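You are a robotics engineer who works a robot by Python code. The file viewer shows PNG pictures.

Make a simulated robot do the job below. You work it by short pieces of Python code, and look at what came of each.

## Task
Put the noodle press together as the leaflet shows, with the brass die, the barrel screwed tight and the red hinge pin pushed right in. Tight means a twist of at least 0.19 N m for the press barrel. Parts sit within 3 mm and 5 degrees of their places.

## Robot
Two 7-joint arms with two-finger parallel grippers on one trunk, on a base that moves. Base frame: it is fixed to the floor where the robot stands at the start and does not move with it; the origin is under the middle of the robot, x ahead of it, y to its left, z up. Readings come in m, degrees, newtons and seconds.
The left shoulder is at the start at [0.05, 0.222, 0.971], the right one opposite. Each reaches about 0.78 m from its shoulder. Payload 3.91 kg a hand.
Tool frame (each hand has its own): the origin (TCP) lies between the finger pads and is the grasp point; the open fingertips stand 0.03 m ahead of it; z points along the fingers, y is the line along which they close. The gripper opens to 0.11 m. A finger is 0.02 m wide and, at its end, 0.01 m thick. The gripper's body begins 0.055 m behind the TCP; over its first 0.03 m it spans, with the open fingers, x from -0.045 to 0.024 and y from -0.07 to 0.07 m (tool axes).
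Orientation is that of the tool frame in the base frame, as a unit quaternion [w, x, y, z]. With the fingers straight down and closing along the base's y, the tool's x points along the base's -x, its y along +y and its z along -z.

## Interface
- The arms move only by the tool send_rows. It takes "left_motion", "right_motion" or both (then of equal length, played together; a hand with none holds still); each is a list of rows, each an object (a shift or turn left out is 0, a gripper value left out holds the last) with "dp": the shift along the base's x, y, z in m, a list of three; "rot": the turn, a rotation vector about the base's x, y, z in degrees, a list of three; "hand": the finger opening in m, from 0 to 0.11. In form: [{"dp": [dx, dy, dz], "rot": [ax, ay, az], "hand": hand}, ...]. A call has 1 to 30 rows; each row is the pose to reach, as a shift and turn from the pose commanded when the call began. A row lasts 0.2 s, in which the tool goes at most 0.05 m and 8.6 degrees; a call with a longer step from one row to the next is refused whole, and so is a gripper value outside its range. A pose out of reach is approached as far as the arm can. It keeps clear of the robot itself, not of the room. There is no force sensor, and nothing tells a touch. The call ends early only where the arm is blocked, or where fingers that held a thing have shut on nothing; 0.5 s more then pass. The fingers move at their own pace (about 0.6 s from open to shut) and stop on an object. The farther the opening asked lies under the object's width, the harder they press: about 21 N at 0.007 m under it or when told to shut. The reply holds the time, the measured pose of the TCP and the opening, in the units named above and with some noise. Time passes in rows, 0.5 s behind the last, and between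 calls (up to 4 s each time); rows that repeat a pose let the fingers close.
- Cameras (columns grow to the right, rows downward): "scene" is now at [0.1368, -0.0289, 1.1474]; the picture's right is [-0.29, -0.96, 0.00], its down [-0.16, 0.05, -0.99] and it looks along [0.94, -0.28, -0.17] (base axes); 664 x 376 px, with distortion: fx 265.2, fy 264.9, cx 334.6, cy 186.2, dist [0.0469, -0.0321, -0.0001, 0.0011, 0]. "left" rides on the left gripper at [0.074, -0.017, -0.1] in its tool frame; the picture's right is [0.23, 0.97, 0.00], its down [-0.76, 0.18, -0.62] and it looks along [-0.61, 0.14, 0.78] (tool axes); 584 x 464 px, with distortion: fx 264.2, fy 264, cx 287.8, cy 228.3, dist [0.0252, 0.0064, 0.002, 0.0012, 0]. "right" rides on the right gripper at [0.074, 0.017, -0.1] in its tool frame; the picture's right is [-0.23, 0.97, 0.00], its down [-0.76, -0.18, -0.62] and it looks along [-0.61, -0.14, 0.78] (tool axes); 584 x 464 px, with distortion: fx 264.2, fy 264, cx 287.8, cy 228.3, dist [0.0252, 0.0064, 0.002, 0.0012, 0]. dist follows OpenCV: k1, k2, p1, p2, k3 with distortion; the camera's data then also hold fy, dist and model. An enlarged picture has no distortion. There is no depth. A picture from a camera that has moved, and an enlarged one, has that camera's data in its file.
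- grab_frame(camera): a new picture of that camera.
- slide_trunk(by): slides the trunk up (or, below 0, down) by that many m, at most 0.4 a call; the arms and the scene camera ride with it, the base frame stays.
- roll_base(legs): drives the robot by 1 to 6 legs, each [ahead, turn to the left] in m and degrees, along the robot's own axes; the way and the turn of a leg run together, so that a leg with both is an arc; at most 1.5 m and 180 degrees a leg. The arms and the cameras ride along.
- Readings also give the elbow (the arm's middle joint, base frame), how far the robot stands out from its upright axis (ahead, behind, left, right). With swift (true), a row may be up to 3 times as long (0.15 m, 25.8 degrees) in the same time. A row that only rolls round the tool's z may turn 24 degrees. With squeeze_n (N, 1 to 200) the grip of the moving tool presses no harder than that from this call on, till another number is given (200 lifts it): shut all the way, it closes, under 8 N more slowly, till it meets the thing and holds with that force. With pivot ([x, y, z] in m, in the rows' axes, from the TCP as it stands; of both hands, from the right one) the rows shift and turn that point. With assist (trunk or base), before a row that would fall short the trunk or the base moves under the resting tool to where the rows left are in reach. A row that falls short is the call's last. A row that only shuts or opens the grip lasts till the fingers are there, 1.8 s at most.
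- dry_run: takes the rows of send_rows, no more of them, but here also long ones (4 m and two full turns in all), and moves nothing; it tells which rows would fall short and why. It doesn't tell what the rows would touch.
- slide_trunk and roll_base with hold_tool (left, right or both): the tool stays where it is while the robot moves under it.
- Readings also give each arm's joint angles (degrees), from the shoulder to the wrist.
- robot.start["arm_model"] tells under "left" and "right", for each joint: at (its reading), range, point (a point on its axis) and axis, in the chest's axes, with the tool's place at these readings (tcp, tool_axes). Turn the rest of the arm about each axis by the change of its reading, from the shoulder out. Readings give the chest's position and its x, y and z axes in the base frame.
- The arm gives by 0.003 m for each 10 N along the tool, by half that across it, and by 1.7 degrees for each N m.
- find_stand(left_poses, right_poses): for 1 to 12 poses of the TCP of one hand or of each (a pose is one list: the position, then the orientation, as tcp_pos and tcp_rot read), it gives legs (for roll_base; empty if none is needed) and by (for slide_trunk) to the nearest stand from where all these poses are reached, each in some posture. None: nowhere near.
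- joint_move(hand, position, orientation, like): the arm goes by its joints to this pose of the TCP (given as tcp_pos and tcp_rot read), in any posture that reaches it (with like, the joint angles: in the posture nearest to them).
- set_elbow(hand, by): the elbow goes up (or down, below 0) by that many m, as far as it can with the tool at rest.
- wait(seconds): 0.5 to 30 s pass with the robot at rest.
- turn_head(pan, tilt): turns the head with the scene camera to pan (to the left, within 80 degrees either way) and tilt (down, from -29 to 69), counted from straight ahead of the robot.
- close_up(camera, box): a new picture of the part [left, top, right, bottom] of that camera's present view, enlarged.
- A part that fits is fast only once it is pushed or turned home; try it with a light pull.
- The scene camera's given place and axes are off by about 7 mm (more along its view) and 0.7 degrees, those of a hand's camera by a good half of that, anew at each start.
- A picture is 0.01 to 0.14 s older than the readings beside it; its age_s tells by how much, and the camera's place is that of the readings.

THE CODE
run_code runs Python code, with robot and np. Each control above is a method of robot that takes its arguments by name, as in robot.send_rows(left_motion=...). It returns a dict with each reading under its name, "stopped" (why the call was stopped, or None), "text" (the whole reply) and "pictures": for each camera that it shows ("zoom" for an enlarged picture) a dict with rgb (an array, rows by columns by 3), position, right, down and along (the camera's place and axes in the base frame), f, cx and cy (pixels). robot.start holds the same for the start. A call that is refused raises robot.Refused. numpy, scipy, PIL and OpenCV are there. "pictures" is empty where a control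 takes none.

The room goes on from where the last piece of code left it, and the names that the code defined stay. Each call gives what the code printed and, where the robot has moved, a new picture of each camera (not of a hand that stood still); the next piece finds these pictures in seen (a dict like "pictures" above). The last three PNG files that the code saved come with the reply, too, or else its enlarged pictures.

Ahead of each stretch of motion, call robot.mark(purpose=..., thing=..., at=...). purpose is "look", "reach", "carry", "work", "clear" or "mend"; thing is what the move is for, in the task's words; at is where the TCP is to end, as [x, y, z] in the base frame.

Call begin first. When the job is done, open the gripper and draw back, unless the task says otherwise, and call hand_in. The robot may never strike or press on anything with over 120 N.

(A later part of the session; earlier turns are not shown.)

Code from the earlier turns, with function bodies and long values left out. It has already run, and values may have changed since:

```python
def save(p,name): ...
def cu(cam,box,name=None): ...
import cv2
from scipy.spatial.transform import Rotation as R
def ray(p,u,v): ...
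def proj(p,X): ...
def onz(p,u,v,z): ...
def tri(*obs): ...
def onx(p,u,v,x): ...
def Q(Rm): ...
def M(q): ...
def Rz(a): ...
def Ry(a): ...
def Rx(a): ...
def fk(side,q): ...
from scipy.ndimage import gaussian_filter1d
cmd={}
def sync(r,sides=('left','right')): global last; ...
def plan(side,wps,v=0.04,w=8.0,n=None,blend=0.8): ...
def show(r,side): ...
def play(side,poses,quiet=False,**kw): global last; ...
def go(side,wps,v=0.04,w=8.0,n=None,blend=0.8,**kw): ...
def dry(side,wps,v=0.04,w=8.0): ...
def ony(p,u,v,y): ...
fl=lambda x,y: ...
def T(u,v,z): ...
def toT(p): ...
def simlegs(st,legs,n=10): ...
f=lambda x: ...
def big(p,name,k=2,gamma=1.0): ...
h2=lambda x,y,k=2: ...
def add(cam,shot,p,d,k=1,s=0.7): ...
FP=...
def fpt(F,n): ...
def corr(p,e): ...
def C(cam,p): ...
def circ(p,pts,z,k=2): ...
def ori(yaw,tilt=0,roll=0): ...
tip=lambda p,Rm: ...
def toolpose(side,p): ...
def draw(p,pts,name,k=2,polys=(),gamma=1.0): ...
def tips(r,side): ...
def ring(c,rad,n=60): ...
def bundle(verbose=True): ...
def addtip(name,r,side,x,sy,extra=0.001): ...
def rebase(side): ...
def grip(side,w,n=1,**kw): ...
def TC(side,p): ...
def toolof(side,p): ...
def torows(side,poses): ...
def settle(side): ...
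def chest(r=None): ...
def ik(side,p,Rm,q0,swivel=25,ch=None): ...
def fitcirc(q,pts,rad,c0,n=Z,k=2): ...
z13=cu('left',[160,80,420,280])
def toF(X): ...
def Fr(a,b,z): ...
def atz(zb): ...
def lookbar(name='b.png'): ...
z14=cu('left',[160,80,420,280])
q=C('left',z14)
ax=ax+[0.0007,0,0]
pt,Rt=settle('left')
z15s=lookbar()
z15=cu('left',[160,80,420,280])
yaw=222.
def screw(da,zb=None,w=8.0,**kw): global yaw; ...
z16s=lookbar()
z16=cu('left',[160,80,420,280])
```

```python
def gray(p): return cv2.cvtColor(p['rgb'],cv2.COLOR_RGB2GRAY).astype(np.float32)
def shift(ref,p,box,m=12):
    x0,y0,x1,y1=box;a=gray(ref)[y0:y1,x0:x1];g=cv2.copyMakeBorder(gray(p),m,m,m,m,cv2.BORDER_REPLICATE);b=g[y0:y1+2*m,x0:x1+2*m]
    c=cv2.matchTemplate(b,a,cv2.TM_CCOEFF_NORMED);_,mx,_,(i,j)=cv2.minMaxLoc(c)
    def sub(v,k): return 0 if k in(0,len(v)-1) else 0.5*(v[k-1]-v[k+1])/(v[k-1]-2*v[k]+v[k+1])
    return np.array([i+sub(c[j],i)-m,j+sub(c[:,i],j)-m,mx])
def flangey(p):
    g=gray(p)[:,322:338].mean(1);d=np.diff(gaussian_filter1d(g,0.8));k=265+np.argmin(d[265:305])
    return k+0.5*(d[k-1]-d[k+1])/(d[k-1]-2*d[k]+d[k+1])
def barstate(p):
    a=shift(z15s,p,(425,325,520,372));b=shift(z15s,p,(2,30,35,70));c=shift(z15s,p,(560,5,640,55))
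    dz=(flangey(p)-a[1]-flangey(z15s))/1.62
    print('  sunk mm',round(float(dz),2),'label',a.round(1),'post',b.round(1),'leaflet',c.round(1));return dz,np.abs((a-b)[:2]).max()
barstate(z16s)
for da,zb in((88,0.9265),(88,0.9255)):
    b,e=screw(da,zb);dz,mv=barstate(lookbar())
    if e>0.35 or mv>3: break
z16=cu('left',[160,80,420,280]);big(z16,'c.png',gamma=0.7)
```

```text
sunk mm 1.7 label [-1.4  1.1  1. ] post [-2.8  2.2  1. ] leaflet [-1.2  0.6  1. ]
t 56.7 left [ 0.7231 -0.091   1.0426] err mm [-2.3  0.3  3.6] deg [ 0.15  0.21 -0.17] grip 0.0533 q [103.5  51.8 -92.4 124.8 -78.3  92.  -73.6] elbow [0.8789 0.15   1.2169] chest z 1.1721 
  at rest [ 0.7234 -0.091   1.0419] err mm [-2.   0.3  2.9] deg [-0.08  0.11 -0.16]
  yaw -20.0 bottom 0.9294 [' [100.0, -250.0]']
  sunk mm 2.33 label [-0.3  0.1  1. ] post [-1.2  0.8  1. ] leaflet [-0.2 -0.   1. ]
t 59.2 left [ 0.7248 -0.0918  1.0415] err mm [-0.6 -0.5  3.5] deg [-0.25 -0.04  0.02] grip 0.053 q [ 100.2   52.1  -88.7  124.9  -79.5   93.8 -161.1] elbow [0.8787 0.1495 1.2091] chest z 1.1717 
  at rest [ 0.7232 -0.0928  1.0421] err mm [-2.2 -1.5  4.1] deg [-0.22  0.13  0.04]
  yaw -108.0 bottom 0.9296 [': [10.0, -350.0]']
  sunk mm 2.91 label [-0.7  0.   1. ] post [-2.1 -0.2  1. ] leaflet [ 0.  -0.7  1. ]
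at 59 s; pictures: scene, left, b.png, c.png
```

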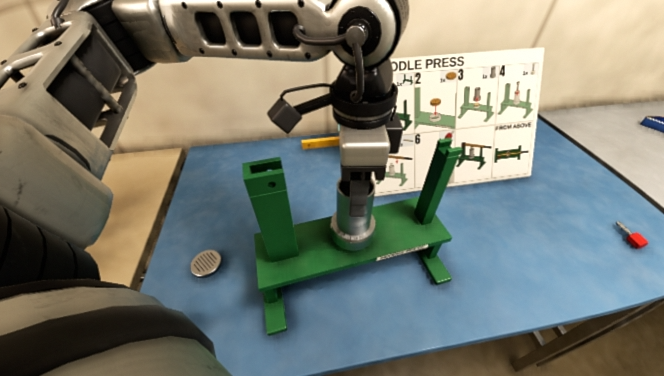

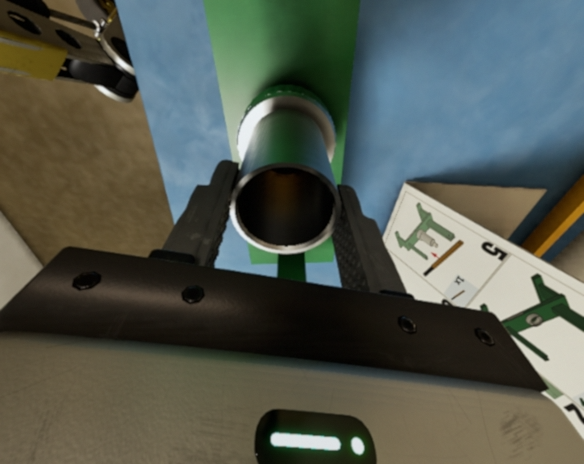

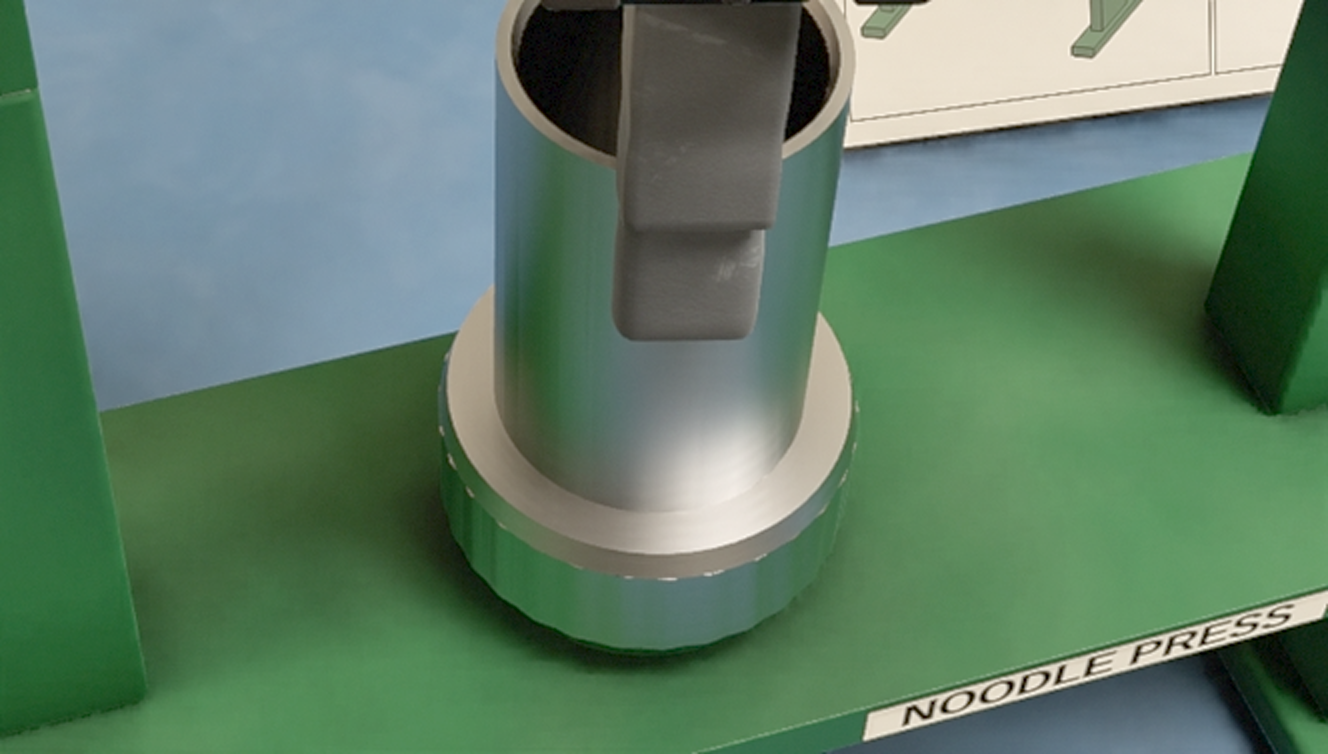

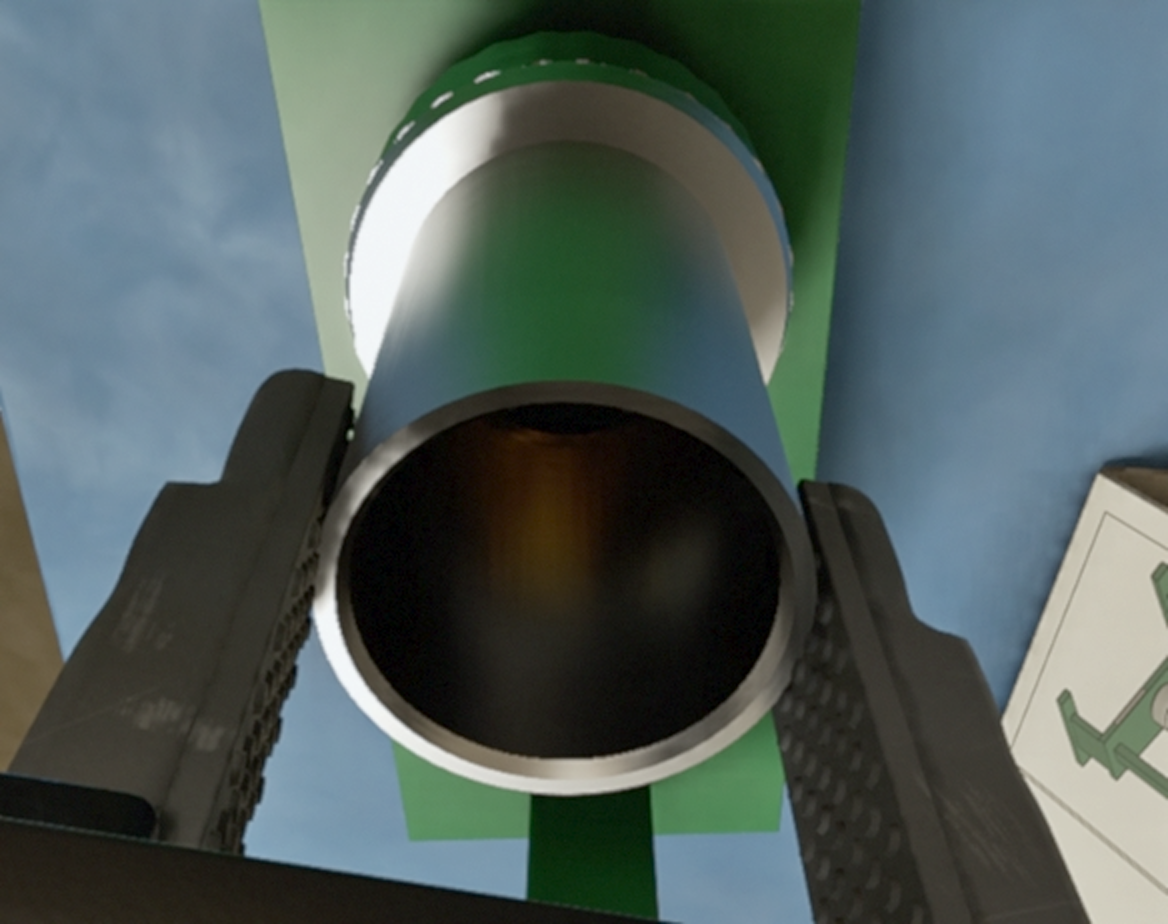

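```python
ax=ax+[-0.0012,-0.0004,0]
r=go('left',[(atz(0.9275),None,0.078)],n=2)
b,e=screw(-330,None,w=22)
z17=cu('left',[160,80,420,280]);big(z17,'c.png',gamma=0.7)
barstate(lookbar())
```

```text
t 59.9 left [ 0.7243 -0.0925  1.0398] err mm [ 0.1 -0.8 -0.2] deg [-0.32  0.05  0.02] grip 0.078 q [  99.9   52.1  -88.7  125.   -79.8   93.7 -161.1] elbow [0.8818 0.1516 1.2068] chest z 1.1714 
t 63.4 left [ 0.7239 -0.0924  1.0394] err mm [-0.3 -0.7 -0.6] deg [-0.28 -0.23 -0.16] grip 0.078 q [ 117.4   50.3 -108.6  125.2  -74.4   82.6  166.5] elbow [0.8702 0.1524 1.2606] chest z 1.1717 
  at rest [ 0.7236 -0.0917  1.0393] err mm [-0.6 -0.  -0.7] deg [-0.28 -0.05  0.02]
  yaw 222.0 bottom 0.9268 [': [340.0, -20.0]']
  sunk mm 2.89 label [-0.7  1.1  1. ] post [-2.9  1.2  1. ] leaflet [-0.2 -0.2  1. ]
at 63 s; pictures: scene, left, c.png, b.png
```

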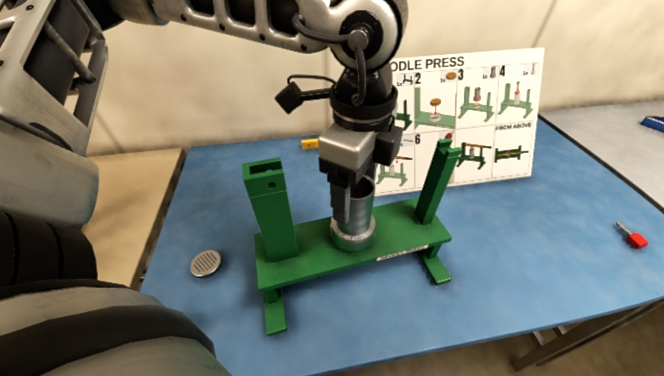

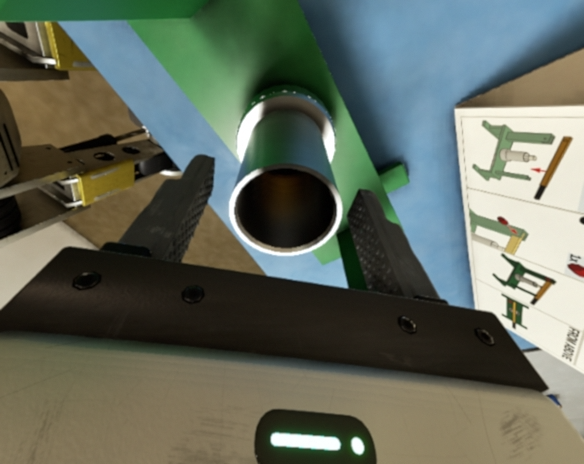

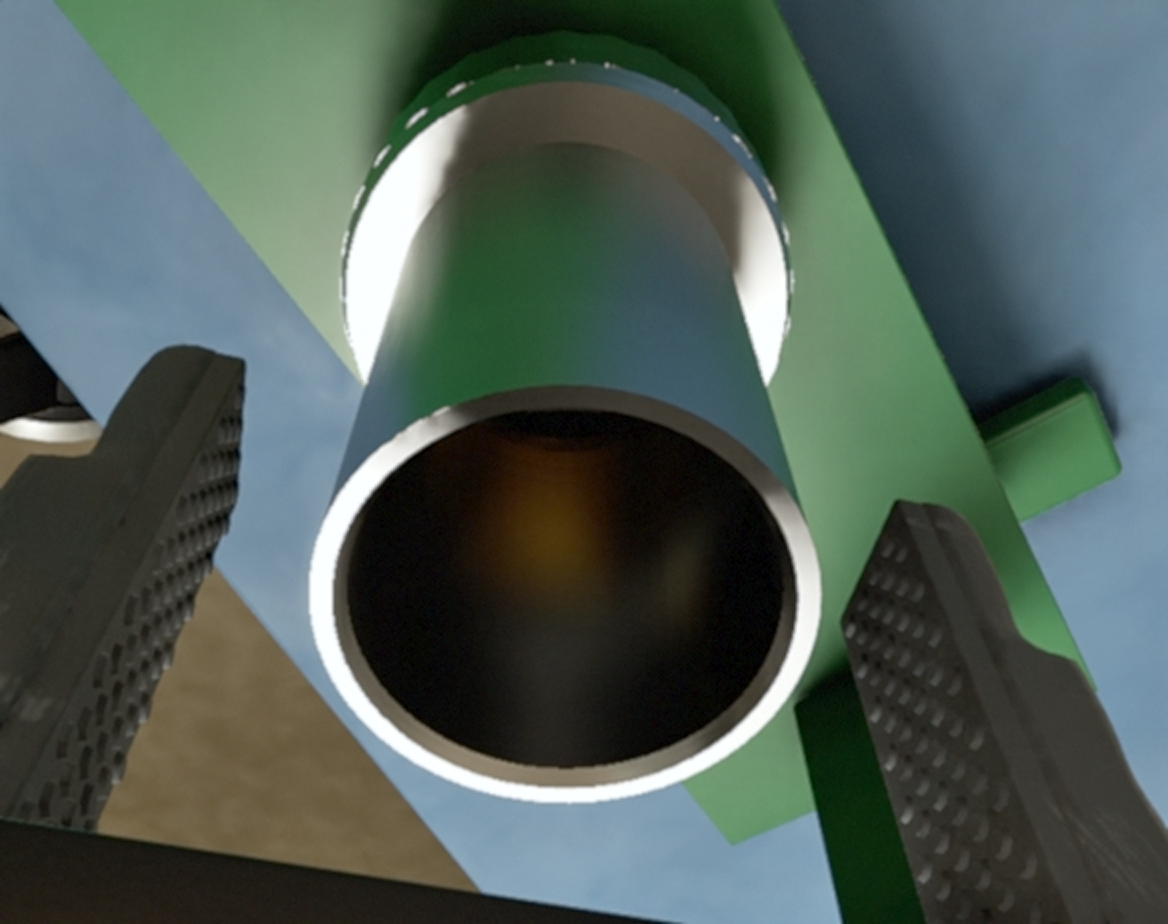

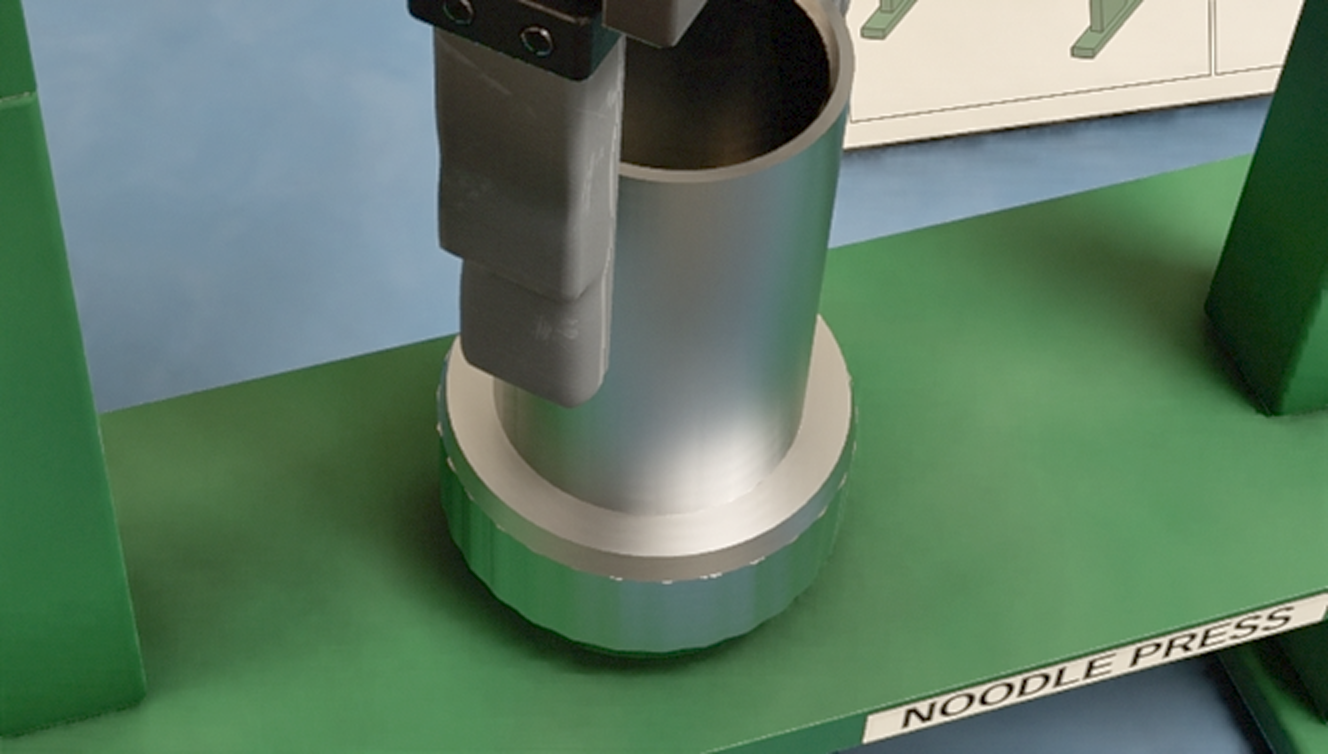

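```python
c,_=fitcirc(TC('left',z17),[(308,594),(565,385),(822,594),(565,803)],0.027,[0,0,0.003]);print(c)
dxy=cmd['left'][1]@np.array([c[0]-0.0002,c[1]+0.0008,0]);ax=ax+dxy*[1,1,0]
r=go('left',[(atz(0.9275),None,0.04)],n=2)
z18=cu('left',[160,80,420,280]);big(z18,'a.png',gamma=0.7)
b,e=screw(48,0.9265);dz,mv=barstate(lookbar())
z19=cu('left',[160,80,420,280]);big(z19,'c.png',gamma=0.7)
```

```text
[ 0.002  -0.001   0.0026]
t 64.6 left [ 0.7257 -0.0923  1.0396] err mm [ 0.3 -2.  -0.4] deg [-0.21 -0.08 -0.06] grip 0.0539 q [ 117.4   50.7 -108.6  125.2  -74.4   82.6  166.3] elbow [0.8707 0.1564 1.2598] chest z 1.1717 
t 66.2 left [ 0.7259 -0.0928  1.0391] err mm [ 0.5 -2.5  0.1] deg [ 0.02  0.34 -0.07] grip 0.0536 q [ 114.    51.1 -105.   124.8  -75.3   84.8  118.5] elbow [0.8727 0.154  1.2482] chest z 1.1719 
  at rest [ 0.7232 -0.0918  1.0385] err mm [-2.2 -1.5 -0.5] deg [ 0.02  0.28 -0.18]
  yaw 174.0 bottom 0.926 [': [290.0, -50.0]']
  sunk mm 3.38 label [-1.6  1.2  1. ] post [-3.8  1.6  1. ] leaflet [-1. -0.  1.]
at 66 s; pictures: scene, left, a.png, b.png, c.png
```

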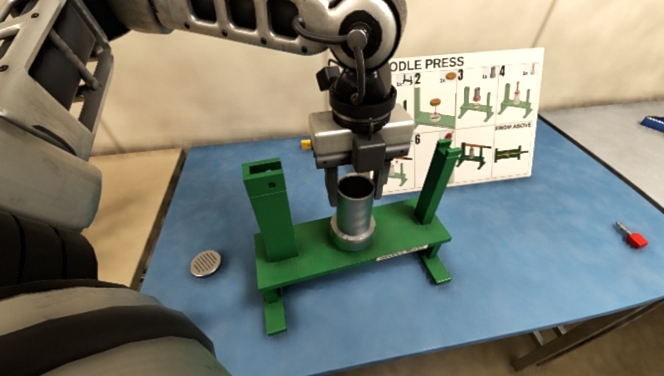

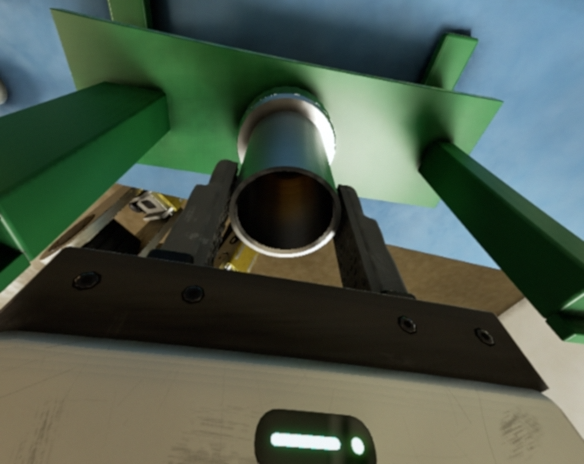

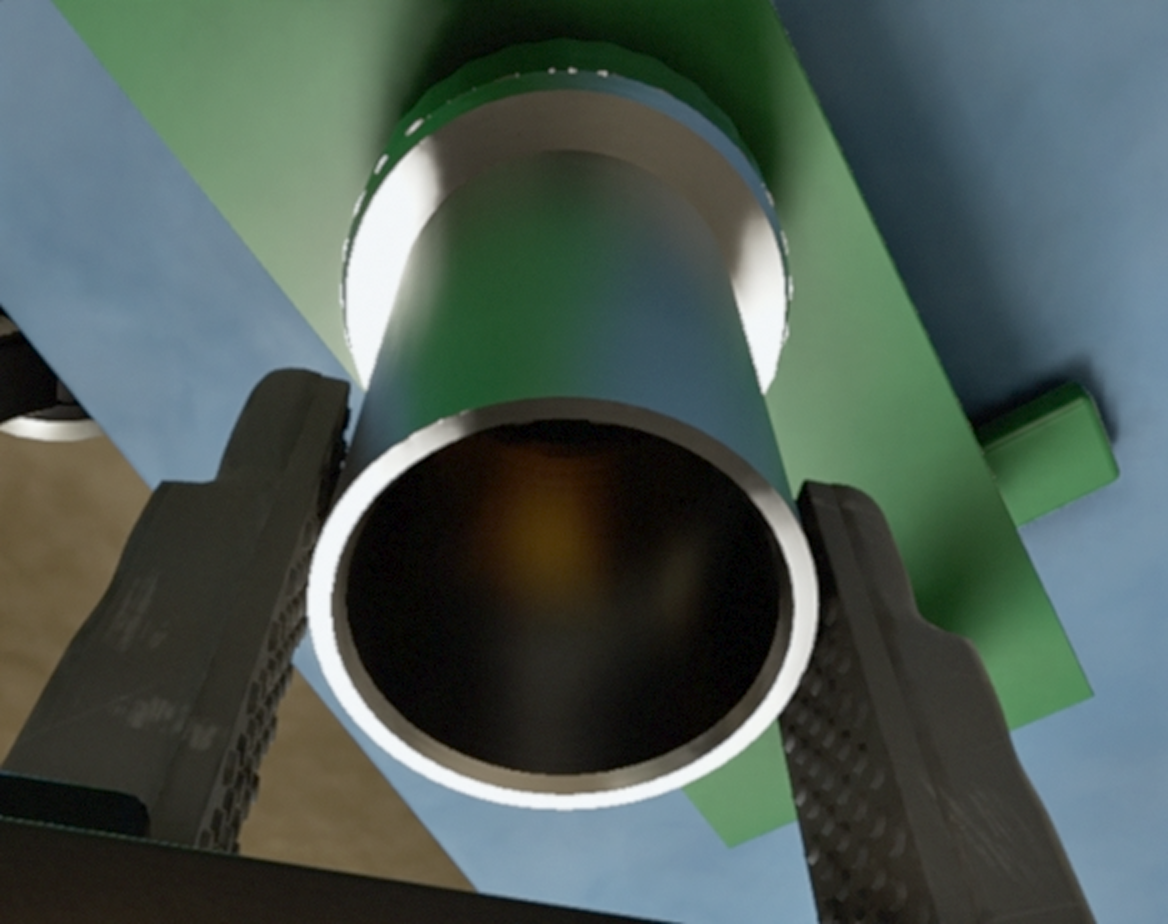

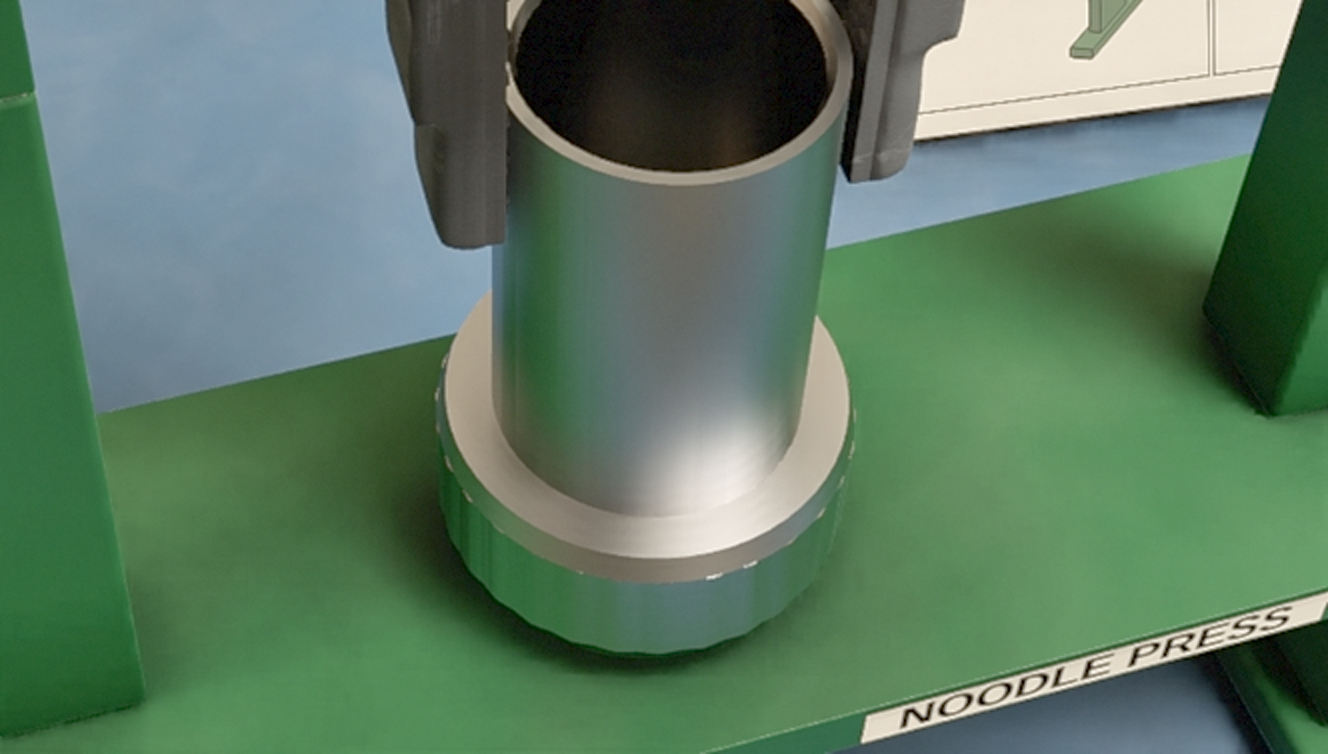

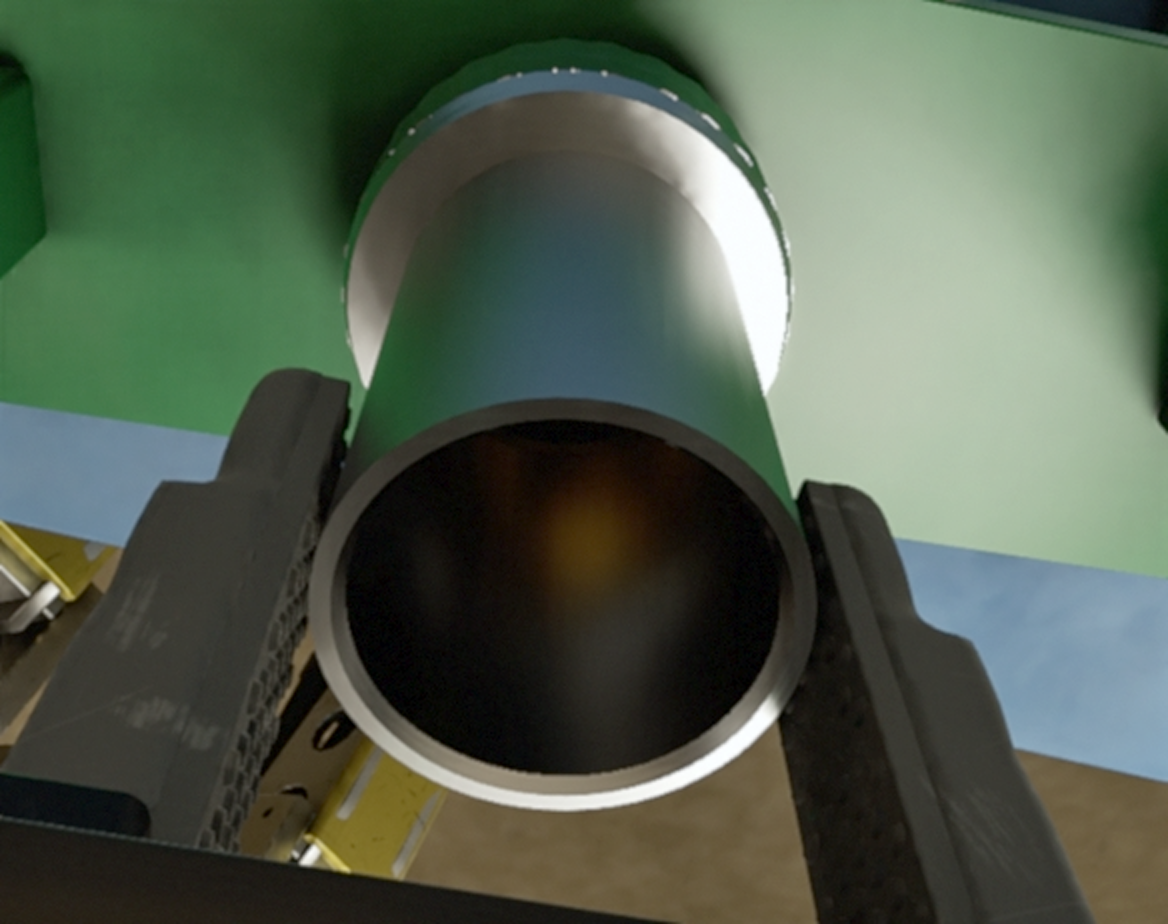

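```python
def barstate(p):
    a=shift(z15s,p,(425,325,520,372));b=shift(z15s,p,(2,30,35,70));c=shift(z15s,p,(560,5,640,55))
    dz=(flangey(p)-a[1]-flangey(z15s))/1.62
    print('  sunk mm',round(float(dz),2),'label',a.round(1),'post',b.round(1),'leaflet',c.round(1));return dz,max(np.abs((c-b)[:2]).max(),10*(b[2]<0.8))
zb=0.9265;ax=ax+[-0.0005,-0.0007,0]
def stroke(chunks):
    global zb,dz
    for da in chunks:
        zb-=0.003*da/360
        b,e=screw(da,zb);d0=dz;dz,mv=barstate(lookbar())
        if e>0.25 or mv>5 or dz-d0<0.3*3*da/360: print('halt');break
stroke([56,56,56,56,56])
z19=cu('left',[160,80,420,280]);big(z19,'c.png',gamma=0.7)
```

```text
t 67.9 left [ 0.7238 -0.0936  1.0385] err mm [-1.1 -2.6 -0. ] deg [ 0.16  0.04 -0.42] grip 0.0536 q [ 110.4   51.3 -100.8  124.8  -76.5   87.2   63.1] elbow [0.8753 0.1551 1.2369] chest z 1.1716 
  at rest [ 0.7234 -0.0913  1.0386] err mm [-1.5 -0.3  0. ] deg [ 0.14  0.05 -0.29]
  yaw 118.0 bottom 0.9261 [' [230.0, -110.0]']
  sunk mm 3.89 label [-0.8  1.1  1. ] post [-3.2  1.1  1. ] leaflet [-0.2 -0.5  1. ]
t 69.7 left [ 0.7256 -0.0936  1.0382] err mm [ 0.7 -2.6  0.1] deg [ 0.16 -0.04 -0.41] grip 0.0536 q [108.1  51.6 -98.3 125.  -77.4  88.5   7.6] elbow [0.881  0.1517 1.2303] chest z 1.1714 
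  at rest [ 0.724  -0.0915  1.039 ] err mm [-0.9 -0.4  0.9] deg [ 0.13 -0.04 -0.3 ]
  yaw 62.0 bottom 0.9265 [' [180.0, -180.0]']
  sunk mm 4.53 label [-1.3  0.1  1. ] post [-4.2  0.4  1. ] leaflet [-0.8 -0.8  1. ]
t 71.4 left [ 0.7254 -0.0932  1.0377] err mm [ 0.5 -2.2  0.1] deg [ 0.01 -0.11 -0.5 ] grip 0.0536 q [105.3  51.8 -95.3 125.1 -78.4  90.2 -47.9] elbow [0.8798 0.1512 1.2208] chest z 1.1715 
  at rest [ 0.7228 -0.0911  1.0376] err mm [-2.1 -0.1  0. ] deg [-0.03 -0.03 -0.39]
  yaw 6.0 bottom 0.9251 [' [120.0, -220.0]']
  sunk mm 4.87 label [-1.   0.2  1. ] post [-3.2  0.4  1. ] leaflet [-0.3 -0.8  1. ]
t 73.1 left [ 0.724  -0.0925  1.0373] err mm [-0.9 -1.5  0.2] deg [ 0.1  -0.05 -0.31] grip 0.0536 q [ 102.4   52.   -92.1  125.2  -79.4   91.9 -103.7] elbow [0.8822 0.1517 1.2144] chest z 1.1716 
  at rest [ 0.7245 -0.091   1.0378] err mm [-0.5  0.   0.7] deg [-0.05 -0.1  -0.46]
  yaw -50.0 bottom 0.9253 [': [70.0, -280.0]']
  sunk mm 5.36 label [-1.3  0.5  0.9] post [-2.7 -0.4  1. ] leaflet [-0.5 -0.5  0.9]
t 74.8 left [ 0.7245 -0.0924  1.0369] err mm [-0.4 -1.4  0.2] deg [-0.16  0.02 -0.26] grip 0.0536 q [  99.7   52.3  -89.5  125.3  -80.4   93.1 -159.2] elbow [0.8822 0.151  1.2039] chest z 1.1733 
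  at rest [ 0.7239 -0.0912  1.0366] err mm [-1.  -0.2 -0.1] deg [-0.2   0.03 -0.06]
  yaw -106.0 bottom 0.9241 [': [10.0, -330.0]']
  sunk mm 6.05 label [-1.8  2.9  1. ] post [-2.   4.8  1. ] leaflet [-1.1  1.7  1. ]
at 75 s; pictures: scene, left, b.png, c.png
```

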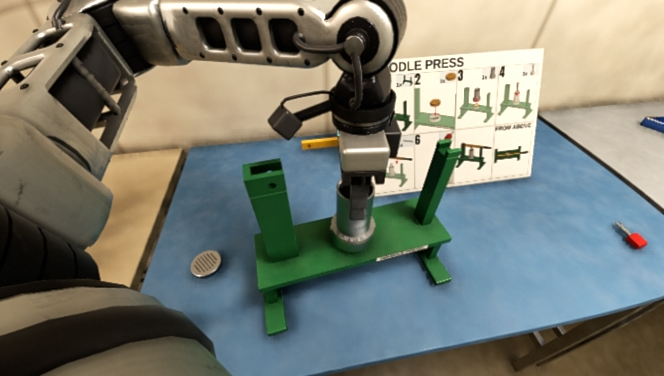

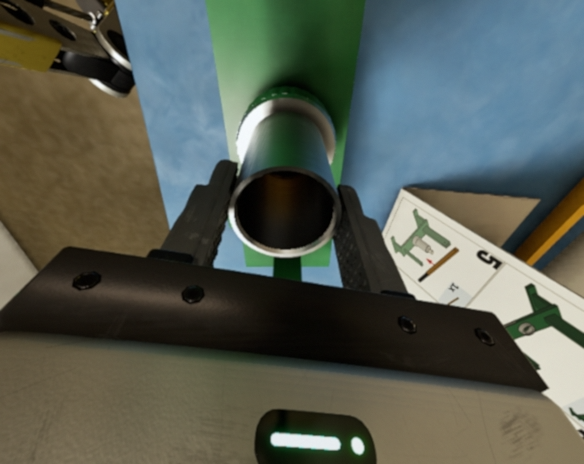

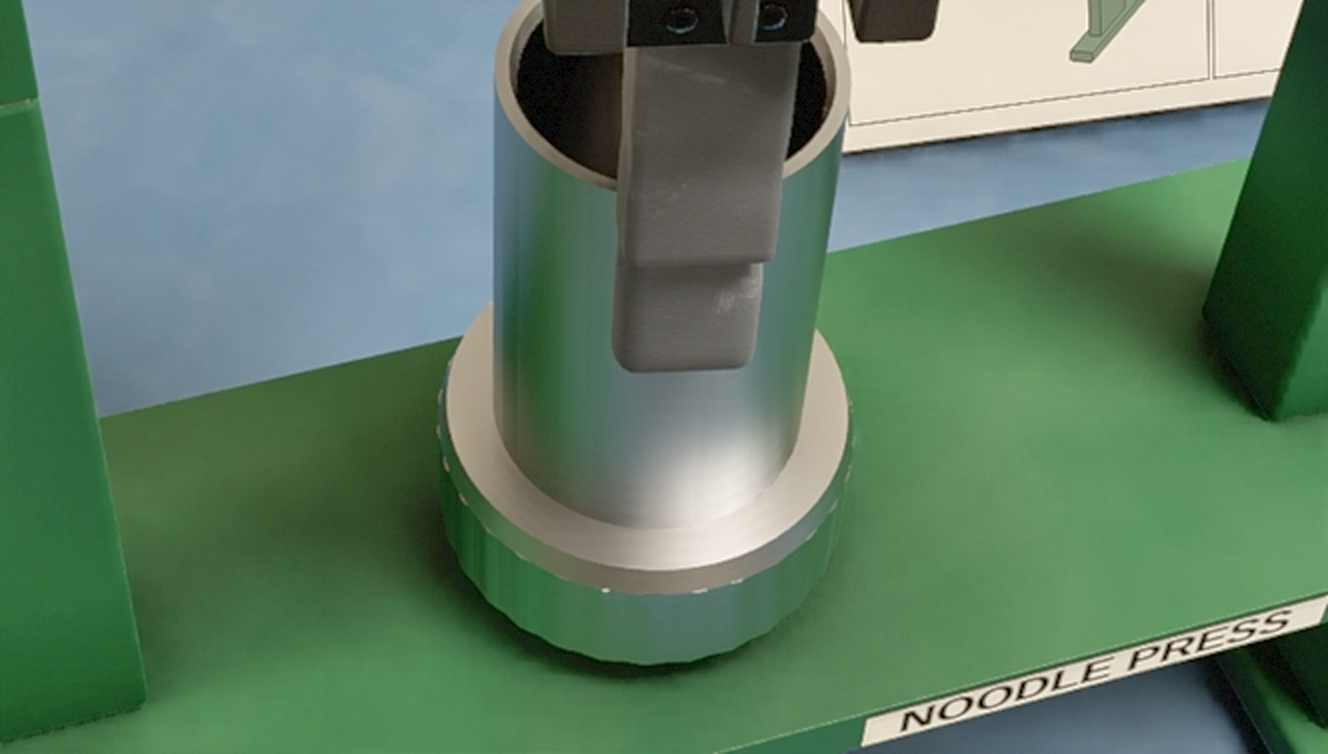

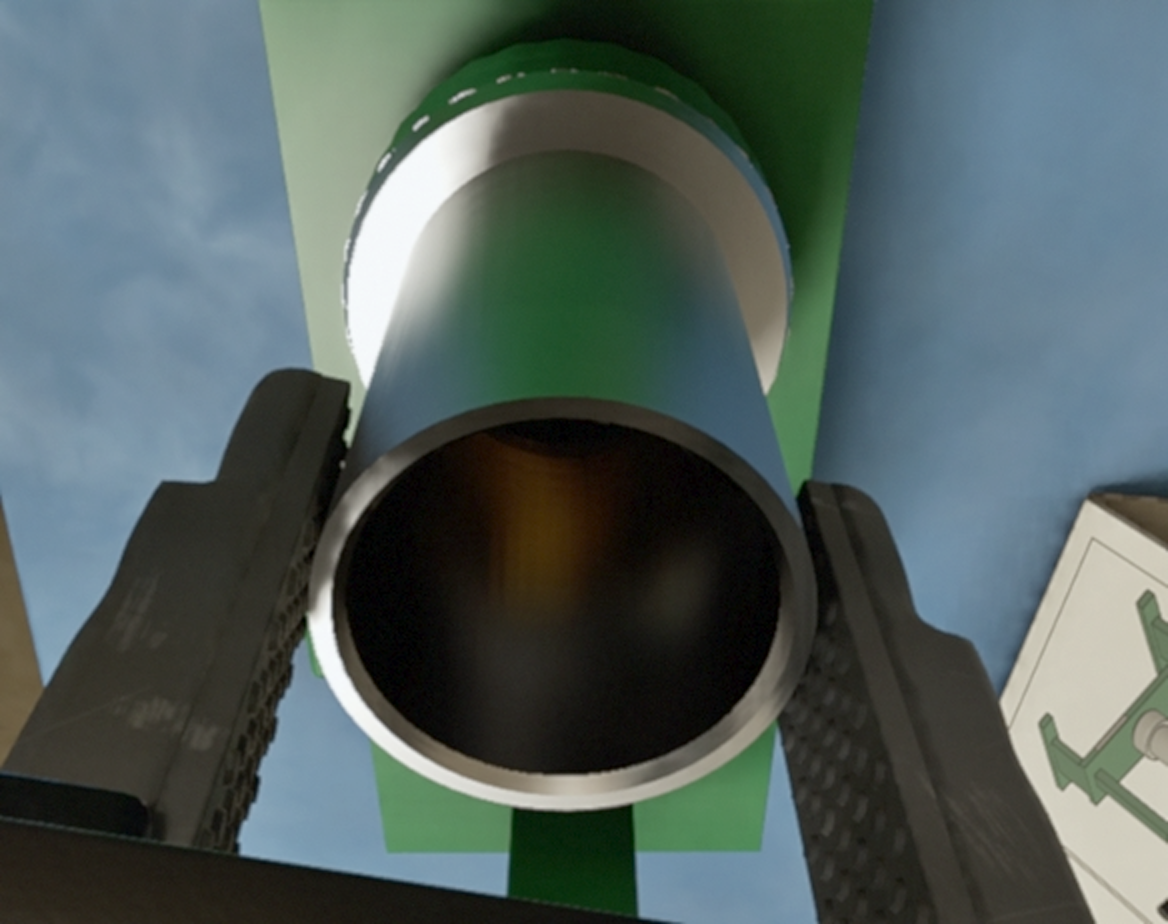

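```python
def regrip():
    grip('left',0.078);screw(yaw-222,None,w=22);grip('left',0.04)
regrip()
z18=cu('left',[160,80,420,280]);big(z18,'a.png',gamma=0.7)
dz,_=barstate(lookbar())
stroke([56,56,56,56,56,48])
z19=cu('left',[160,80,420,280]);big(z19,'c.png',gamma=0.7)
```

```text
t 75.6 left [ 0.7249 -0.0927  1.0364] err mm [-0.  -1.7 -0.3] deg [-0.09 -0.07 -0.26] grip 0.0778 q [  99.6   52.1  -89.5  125.2  -80.6   93.  -159.2] elbow [0.8807 0.1497 1.2061] chest z 1.1733 
t 79.0 left [ 0.7242 -0.0929  1.0376] err mm [-0.7 -1.9  0.9] deg [-0.36 -0.02 -0.06] grip 0.0778 q [ 117.    50.4 -108.8  125.2  -75.    82.2  166.6] elbow [0.8721 0.1541 1.2592] chest z 1.1728 
  at rest [ 0.7237 -0.092   1.037 ] err mm [-1.2 -1.   0.3] deg [-0.48 -0.07  0.16]
  yaw 222.0 bottom 0.9245 [': [340.0, -20.0]']
t 80.4 left [ 0.7238 -0.0924  1.0372] err mm [-1.1 -1.4  0.5] deg [-0.25  0.02 -0.06] grip 0.0537 q [ 116.8   50.4 -108.8  125.1  -74.8   82.3  166.5] elbow [0.8712 0.1554 1.2596] chest z 1.1727 
  sunk mm 5.83 label [-1.5  1.8  0.9] post [-2.3  2.8  1. ] leaflet [-1.   0.7  1. ]
t 82.2 left [ 0.7239 -0.0918  1.0364] err mm [-1.  -0.8  0.2] deg [ 0.04  0.34 -0.25] grip 0.0536 q [ 113.    51.1 -104.4  125.   -75.9   84.9  110.9] elbow [0.8729 0.1557 1.2436] chest z 1.1707 
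  at rest [ 0.7238 -0.0925  1.036 ] err mm [-1.2 -1.5 -0.2] deg [ 0.02  0.21 -0.04]
  yaw 166.0 bottom 0.9235 [': [280.0, -60.0]']
  sunk mm 6.36 label [-1.3  0.6  1. ] post [-2.7  0.6  1. ] leaflet [-0.8 -0.2  1. ]
t 83.9 left [ 0.7242 -0.0916  1.0359] err mm [-0.7 -0.6  0.2] deg [ 0.07  0.09 -0.3 ] grip 0.0536 q [ 109.6   51.5 -100.6  125.   -77.1   87.2   55.3] elbow [0.8774 0.1521 1.2383] chest z 1.1704 
  at rest [ 0.7247 -0.0903  1.0351] err mm [-0.2  0.7 -0.6] deg [ 0.14  0.11 -0.22]
  yaw 110.0 bottom 0.9226 [' [230.0, -120.0]']
  sunk mm 6.92 label [-1.2 -0.   1. ] post [-3.4  0.3  1. ] leaflet [-0.7 -0.7  1. ]
t 85.6 left [ 0.7244 -0.0917  1.0348] err mm [-0.5 -0.7 -0.5] deg [ 0.15 -0.05 -0.25] grip 0.0536 q [107.1  51.6 -97.6 125.1 -78.   89.   -0.1] elbow [0.8771 0.1506 1.2256] chest z 1.1712 
  at rest [ 0.7247 -0.0919  1.0339] err mm [-0.2 -0.9 -1.4] deg [ 0.2  -0.14 -0.32]
  yaw 54.0 bottom 0.9214 [' [170.0, -170.0]']
  sunk mm 7.39 label [-0.4 -0.   1. ] post [-3.2 -0.1  1. ] leaflet [-0. -1.  1.]
t 87.3 left [ 0.7245 -0.0918  1.0343] err mm [-0.4 -0.8 -0.5] deg [-0.   -0.23 -0.06] grip 0.0536 q [104.2  51.9 -94.8 125.2 -79.2  90.3 -55.7] elbow [0.8785 0.1543 1.2226] chest z 1.173 
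  at rest [ 0.725  -0.0905  1.0341] err mm [ 0.1  0.5 -0.7] deg [-0.09 -0.17 -0.27]
  yaw -2.0 bottom 0.9216 [' [110.0, -230.0]']
  sunk mm 8.0 label [-1.4  1.6  1. ] post [-2.8  2.1  1. ] leaflet [-0.4  0.1  1. ]
t 89.0 left [ 0.7252 -0.0927  1.0342] err mm [ 0.3 -1.7 -0.1] deg [-0.21 -0.14 -0.31] grip 0.0536 q [ 101.3   52.1  -91.6  125.2  -80.2   92.  -111.4] elbow [0.8801 0.1513 1.2113] chest z 1.1728 
  at rest [ 0.7242 -0.0916  1.0338] err mm [-0.7 -0.6 -0.6] deg [-0.17 -0.02 -0.15]
  yaw -58.0 bottom 0.9213 [': [60.0, -300.0]']
  sunk mm 8.34 label [-0.7  1.1  1. ] post [-2.2  2.1  1. ] leaflet [-0.2 -0.1  1. ]
t 90.5 left [ 0.7251 -0.0928  1.0338] err mm [ 0.2 -1.8 -0.1] deg [-0.23  0.11 -0.17] grip 0.0536 q [ 100.    52.1  -89.7  125.2  -80.3   93.  -159.2] elbow [0.88   0.1496 1.2034] chest z 1.1703 
  at rest [ 0.7249 -0.0916  1.0326] err mm [-0.1 -0.6 -1.3] deg [-0.15  0.04 -0.01]
  yaw -106.0 bottom 0.9201 [': [10.0, -330.0]']
  sunk mm 8.65 label [ 0.  -1.7  1. ] post [-3.7 -3.4  1. ] leaflet [-0.  -2.2  1. ]
at 90 s; pictures: scene, a.png, b.png, c.png
```

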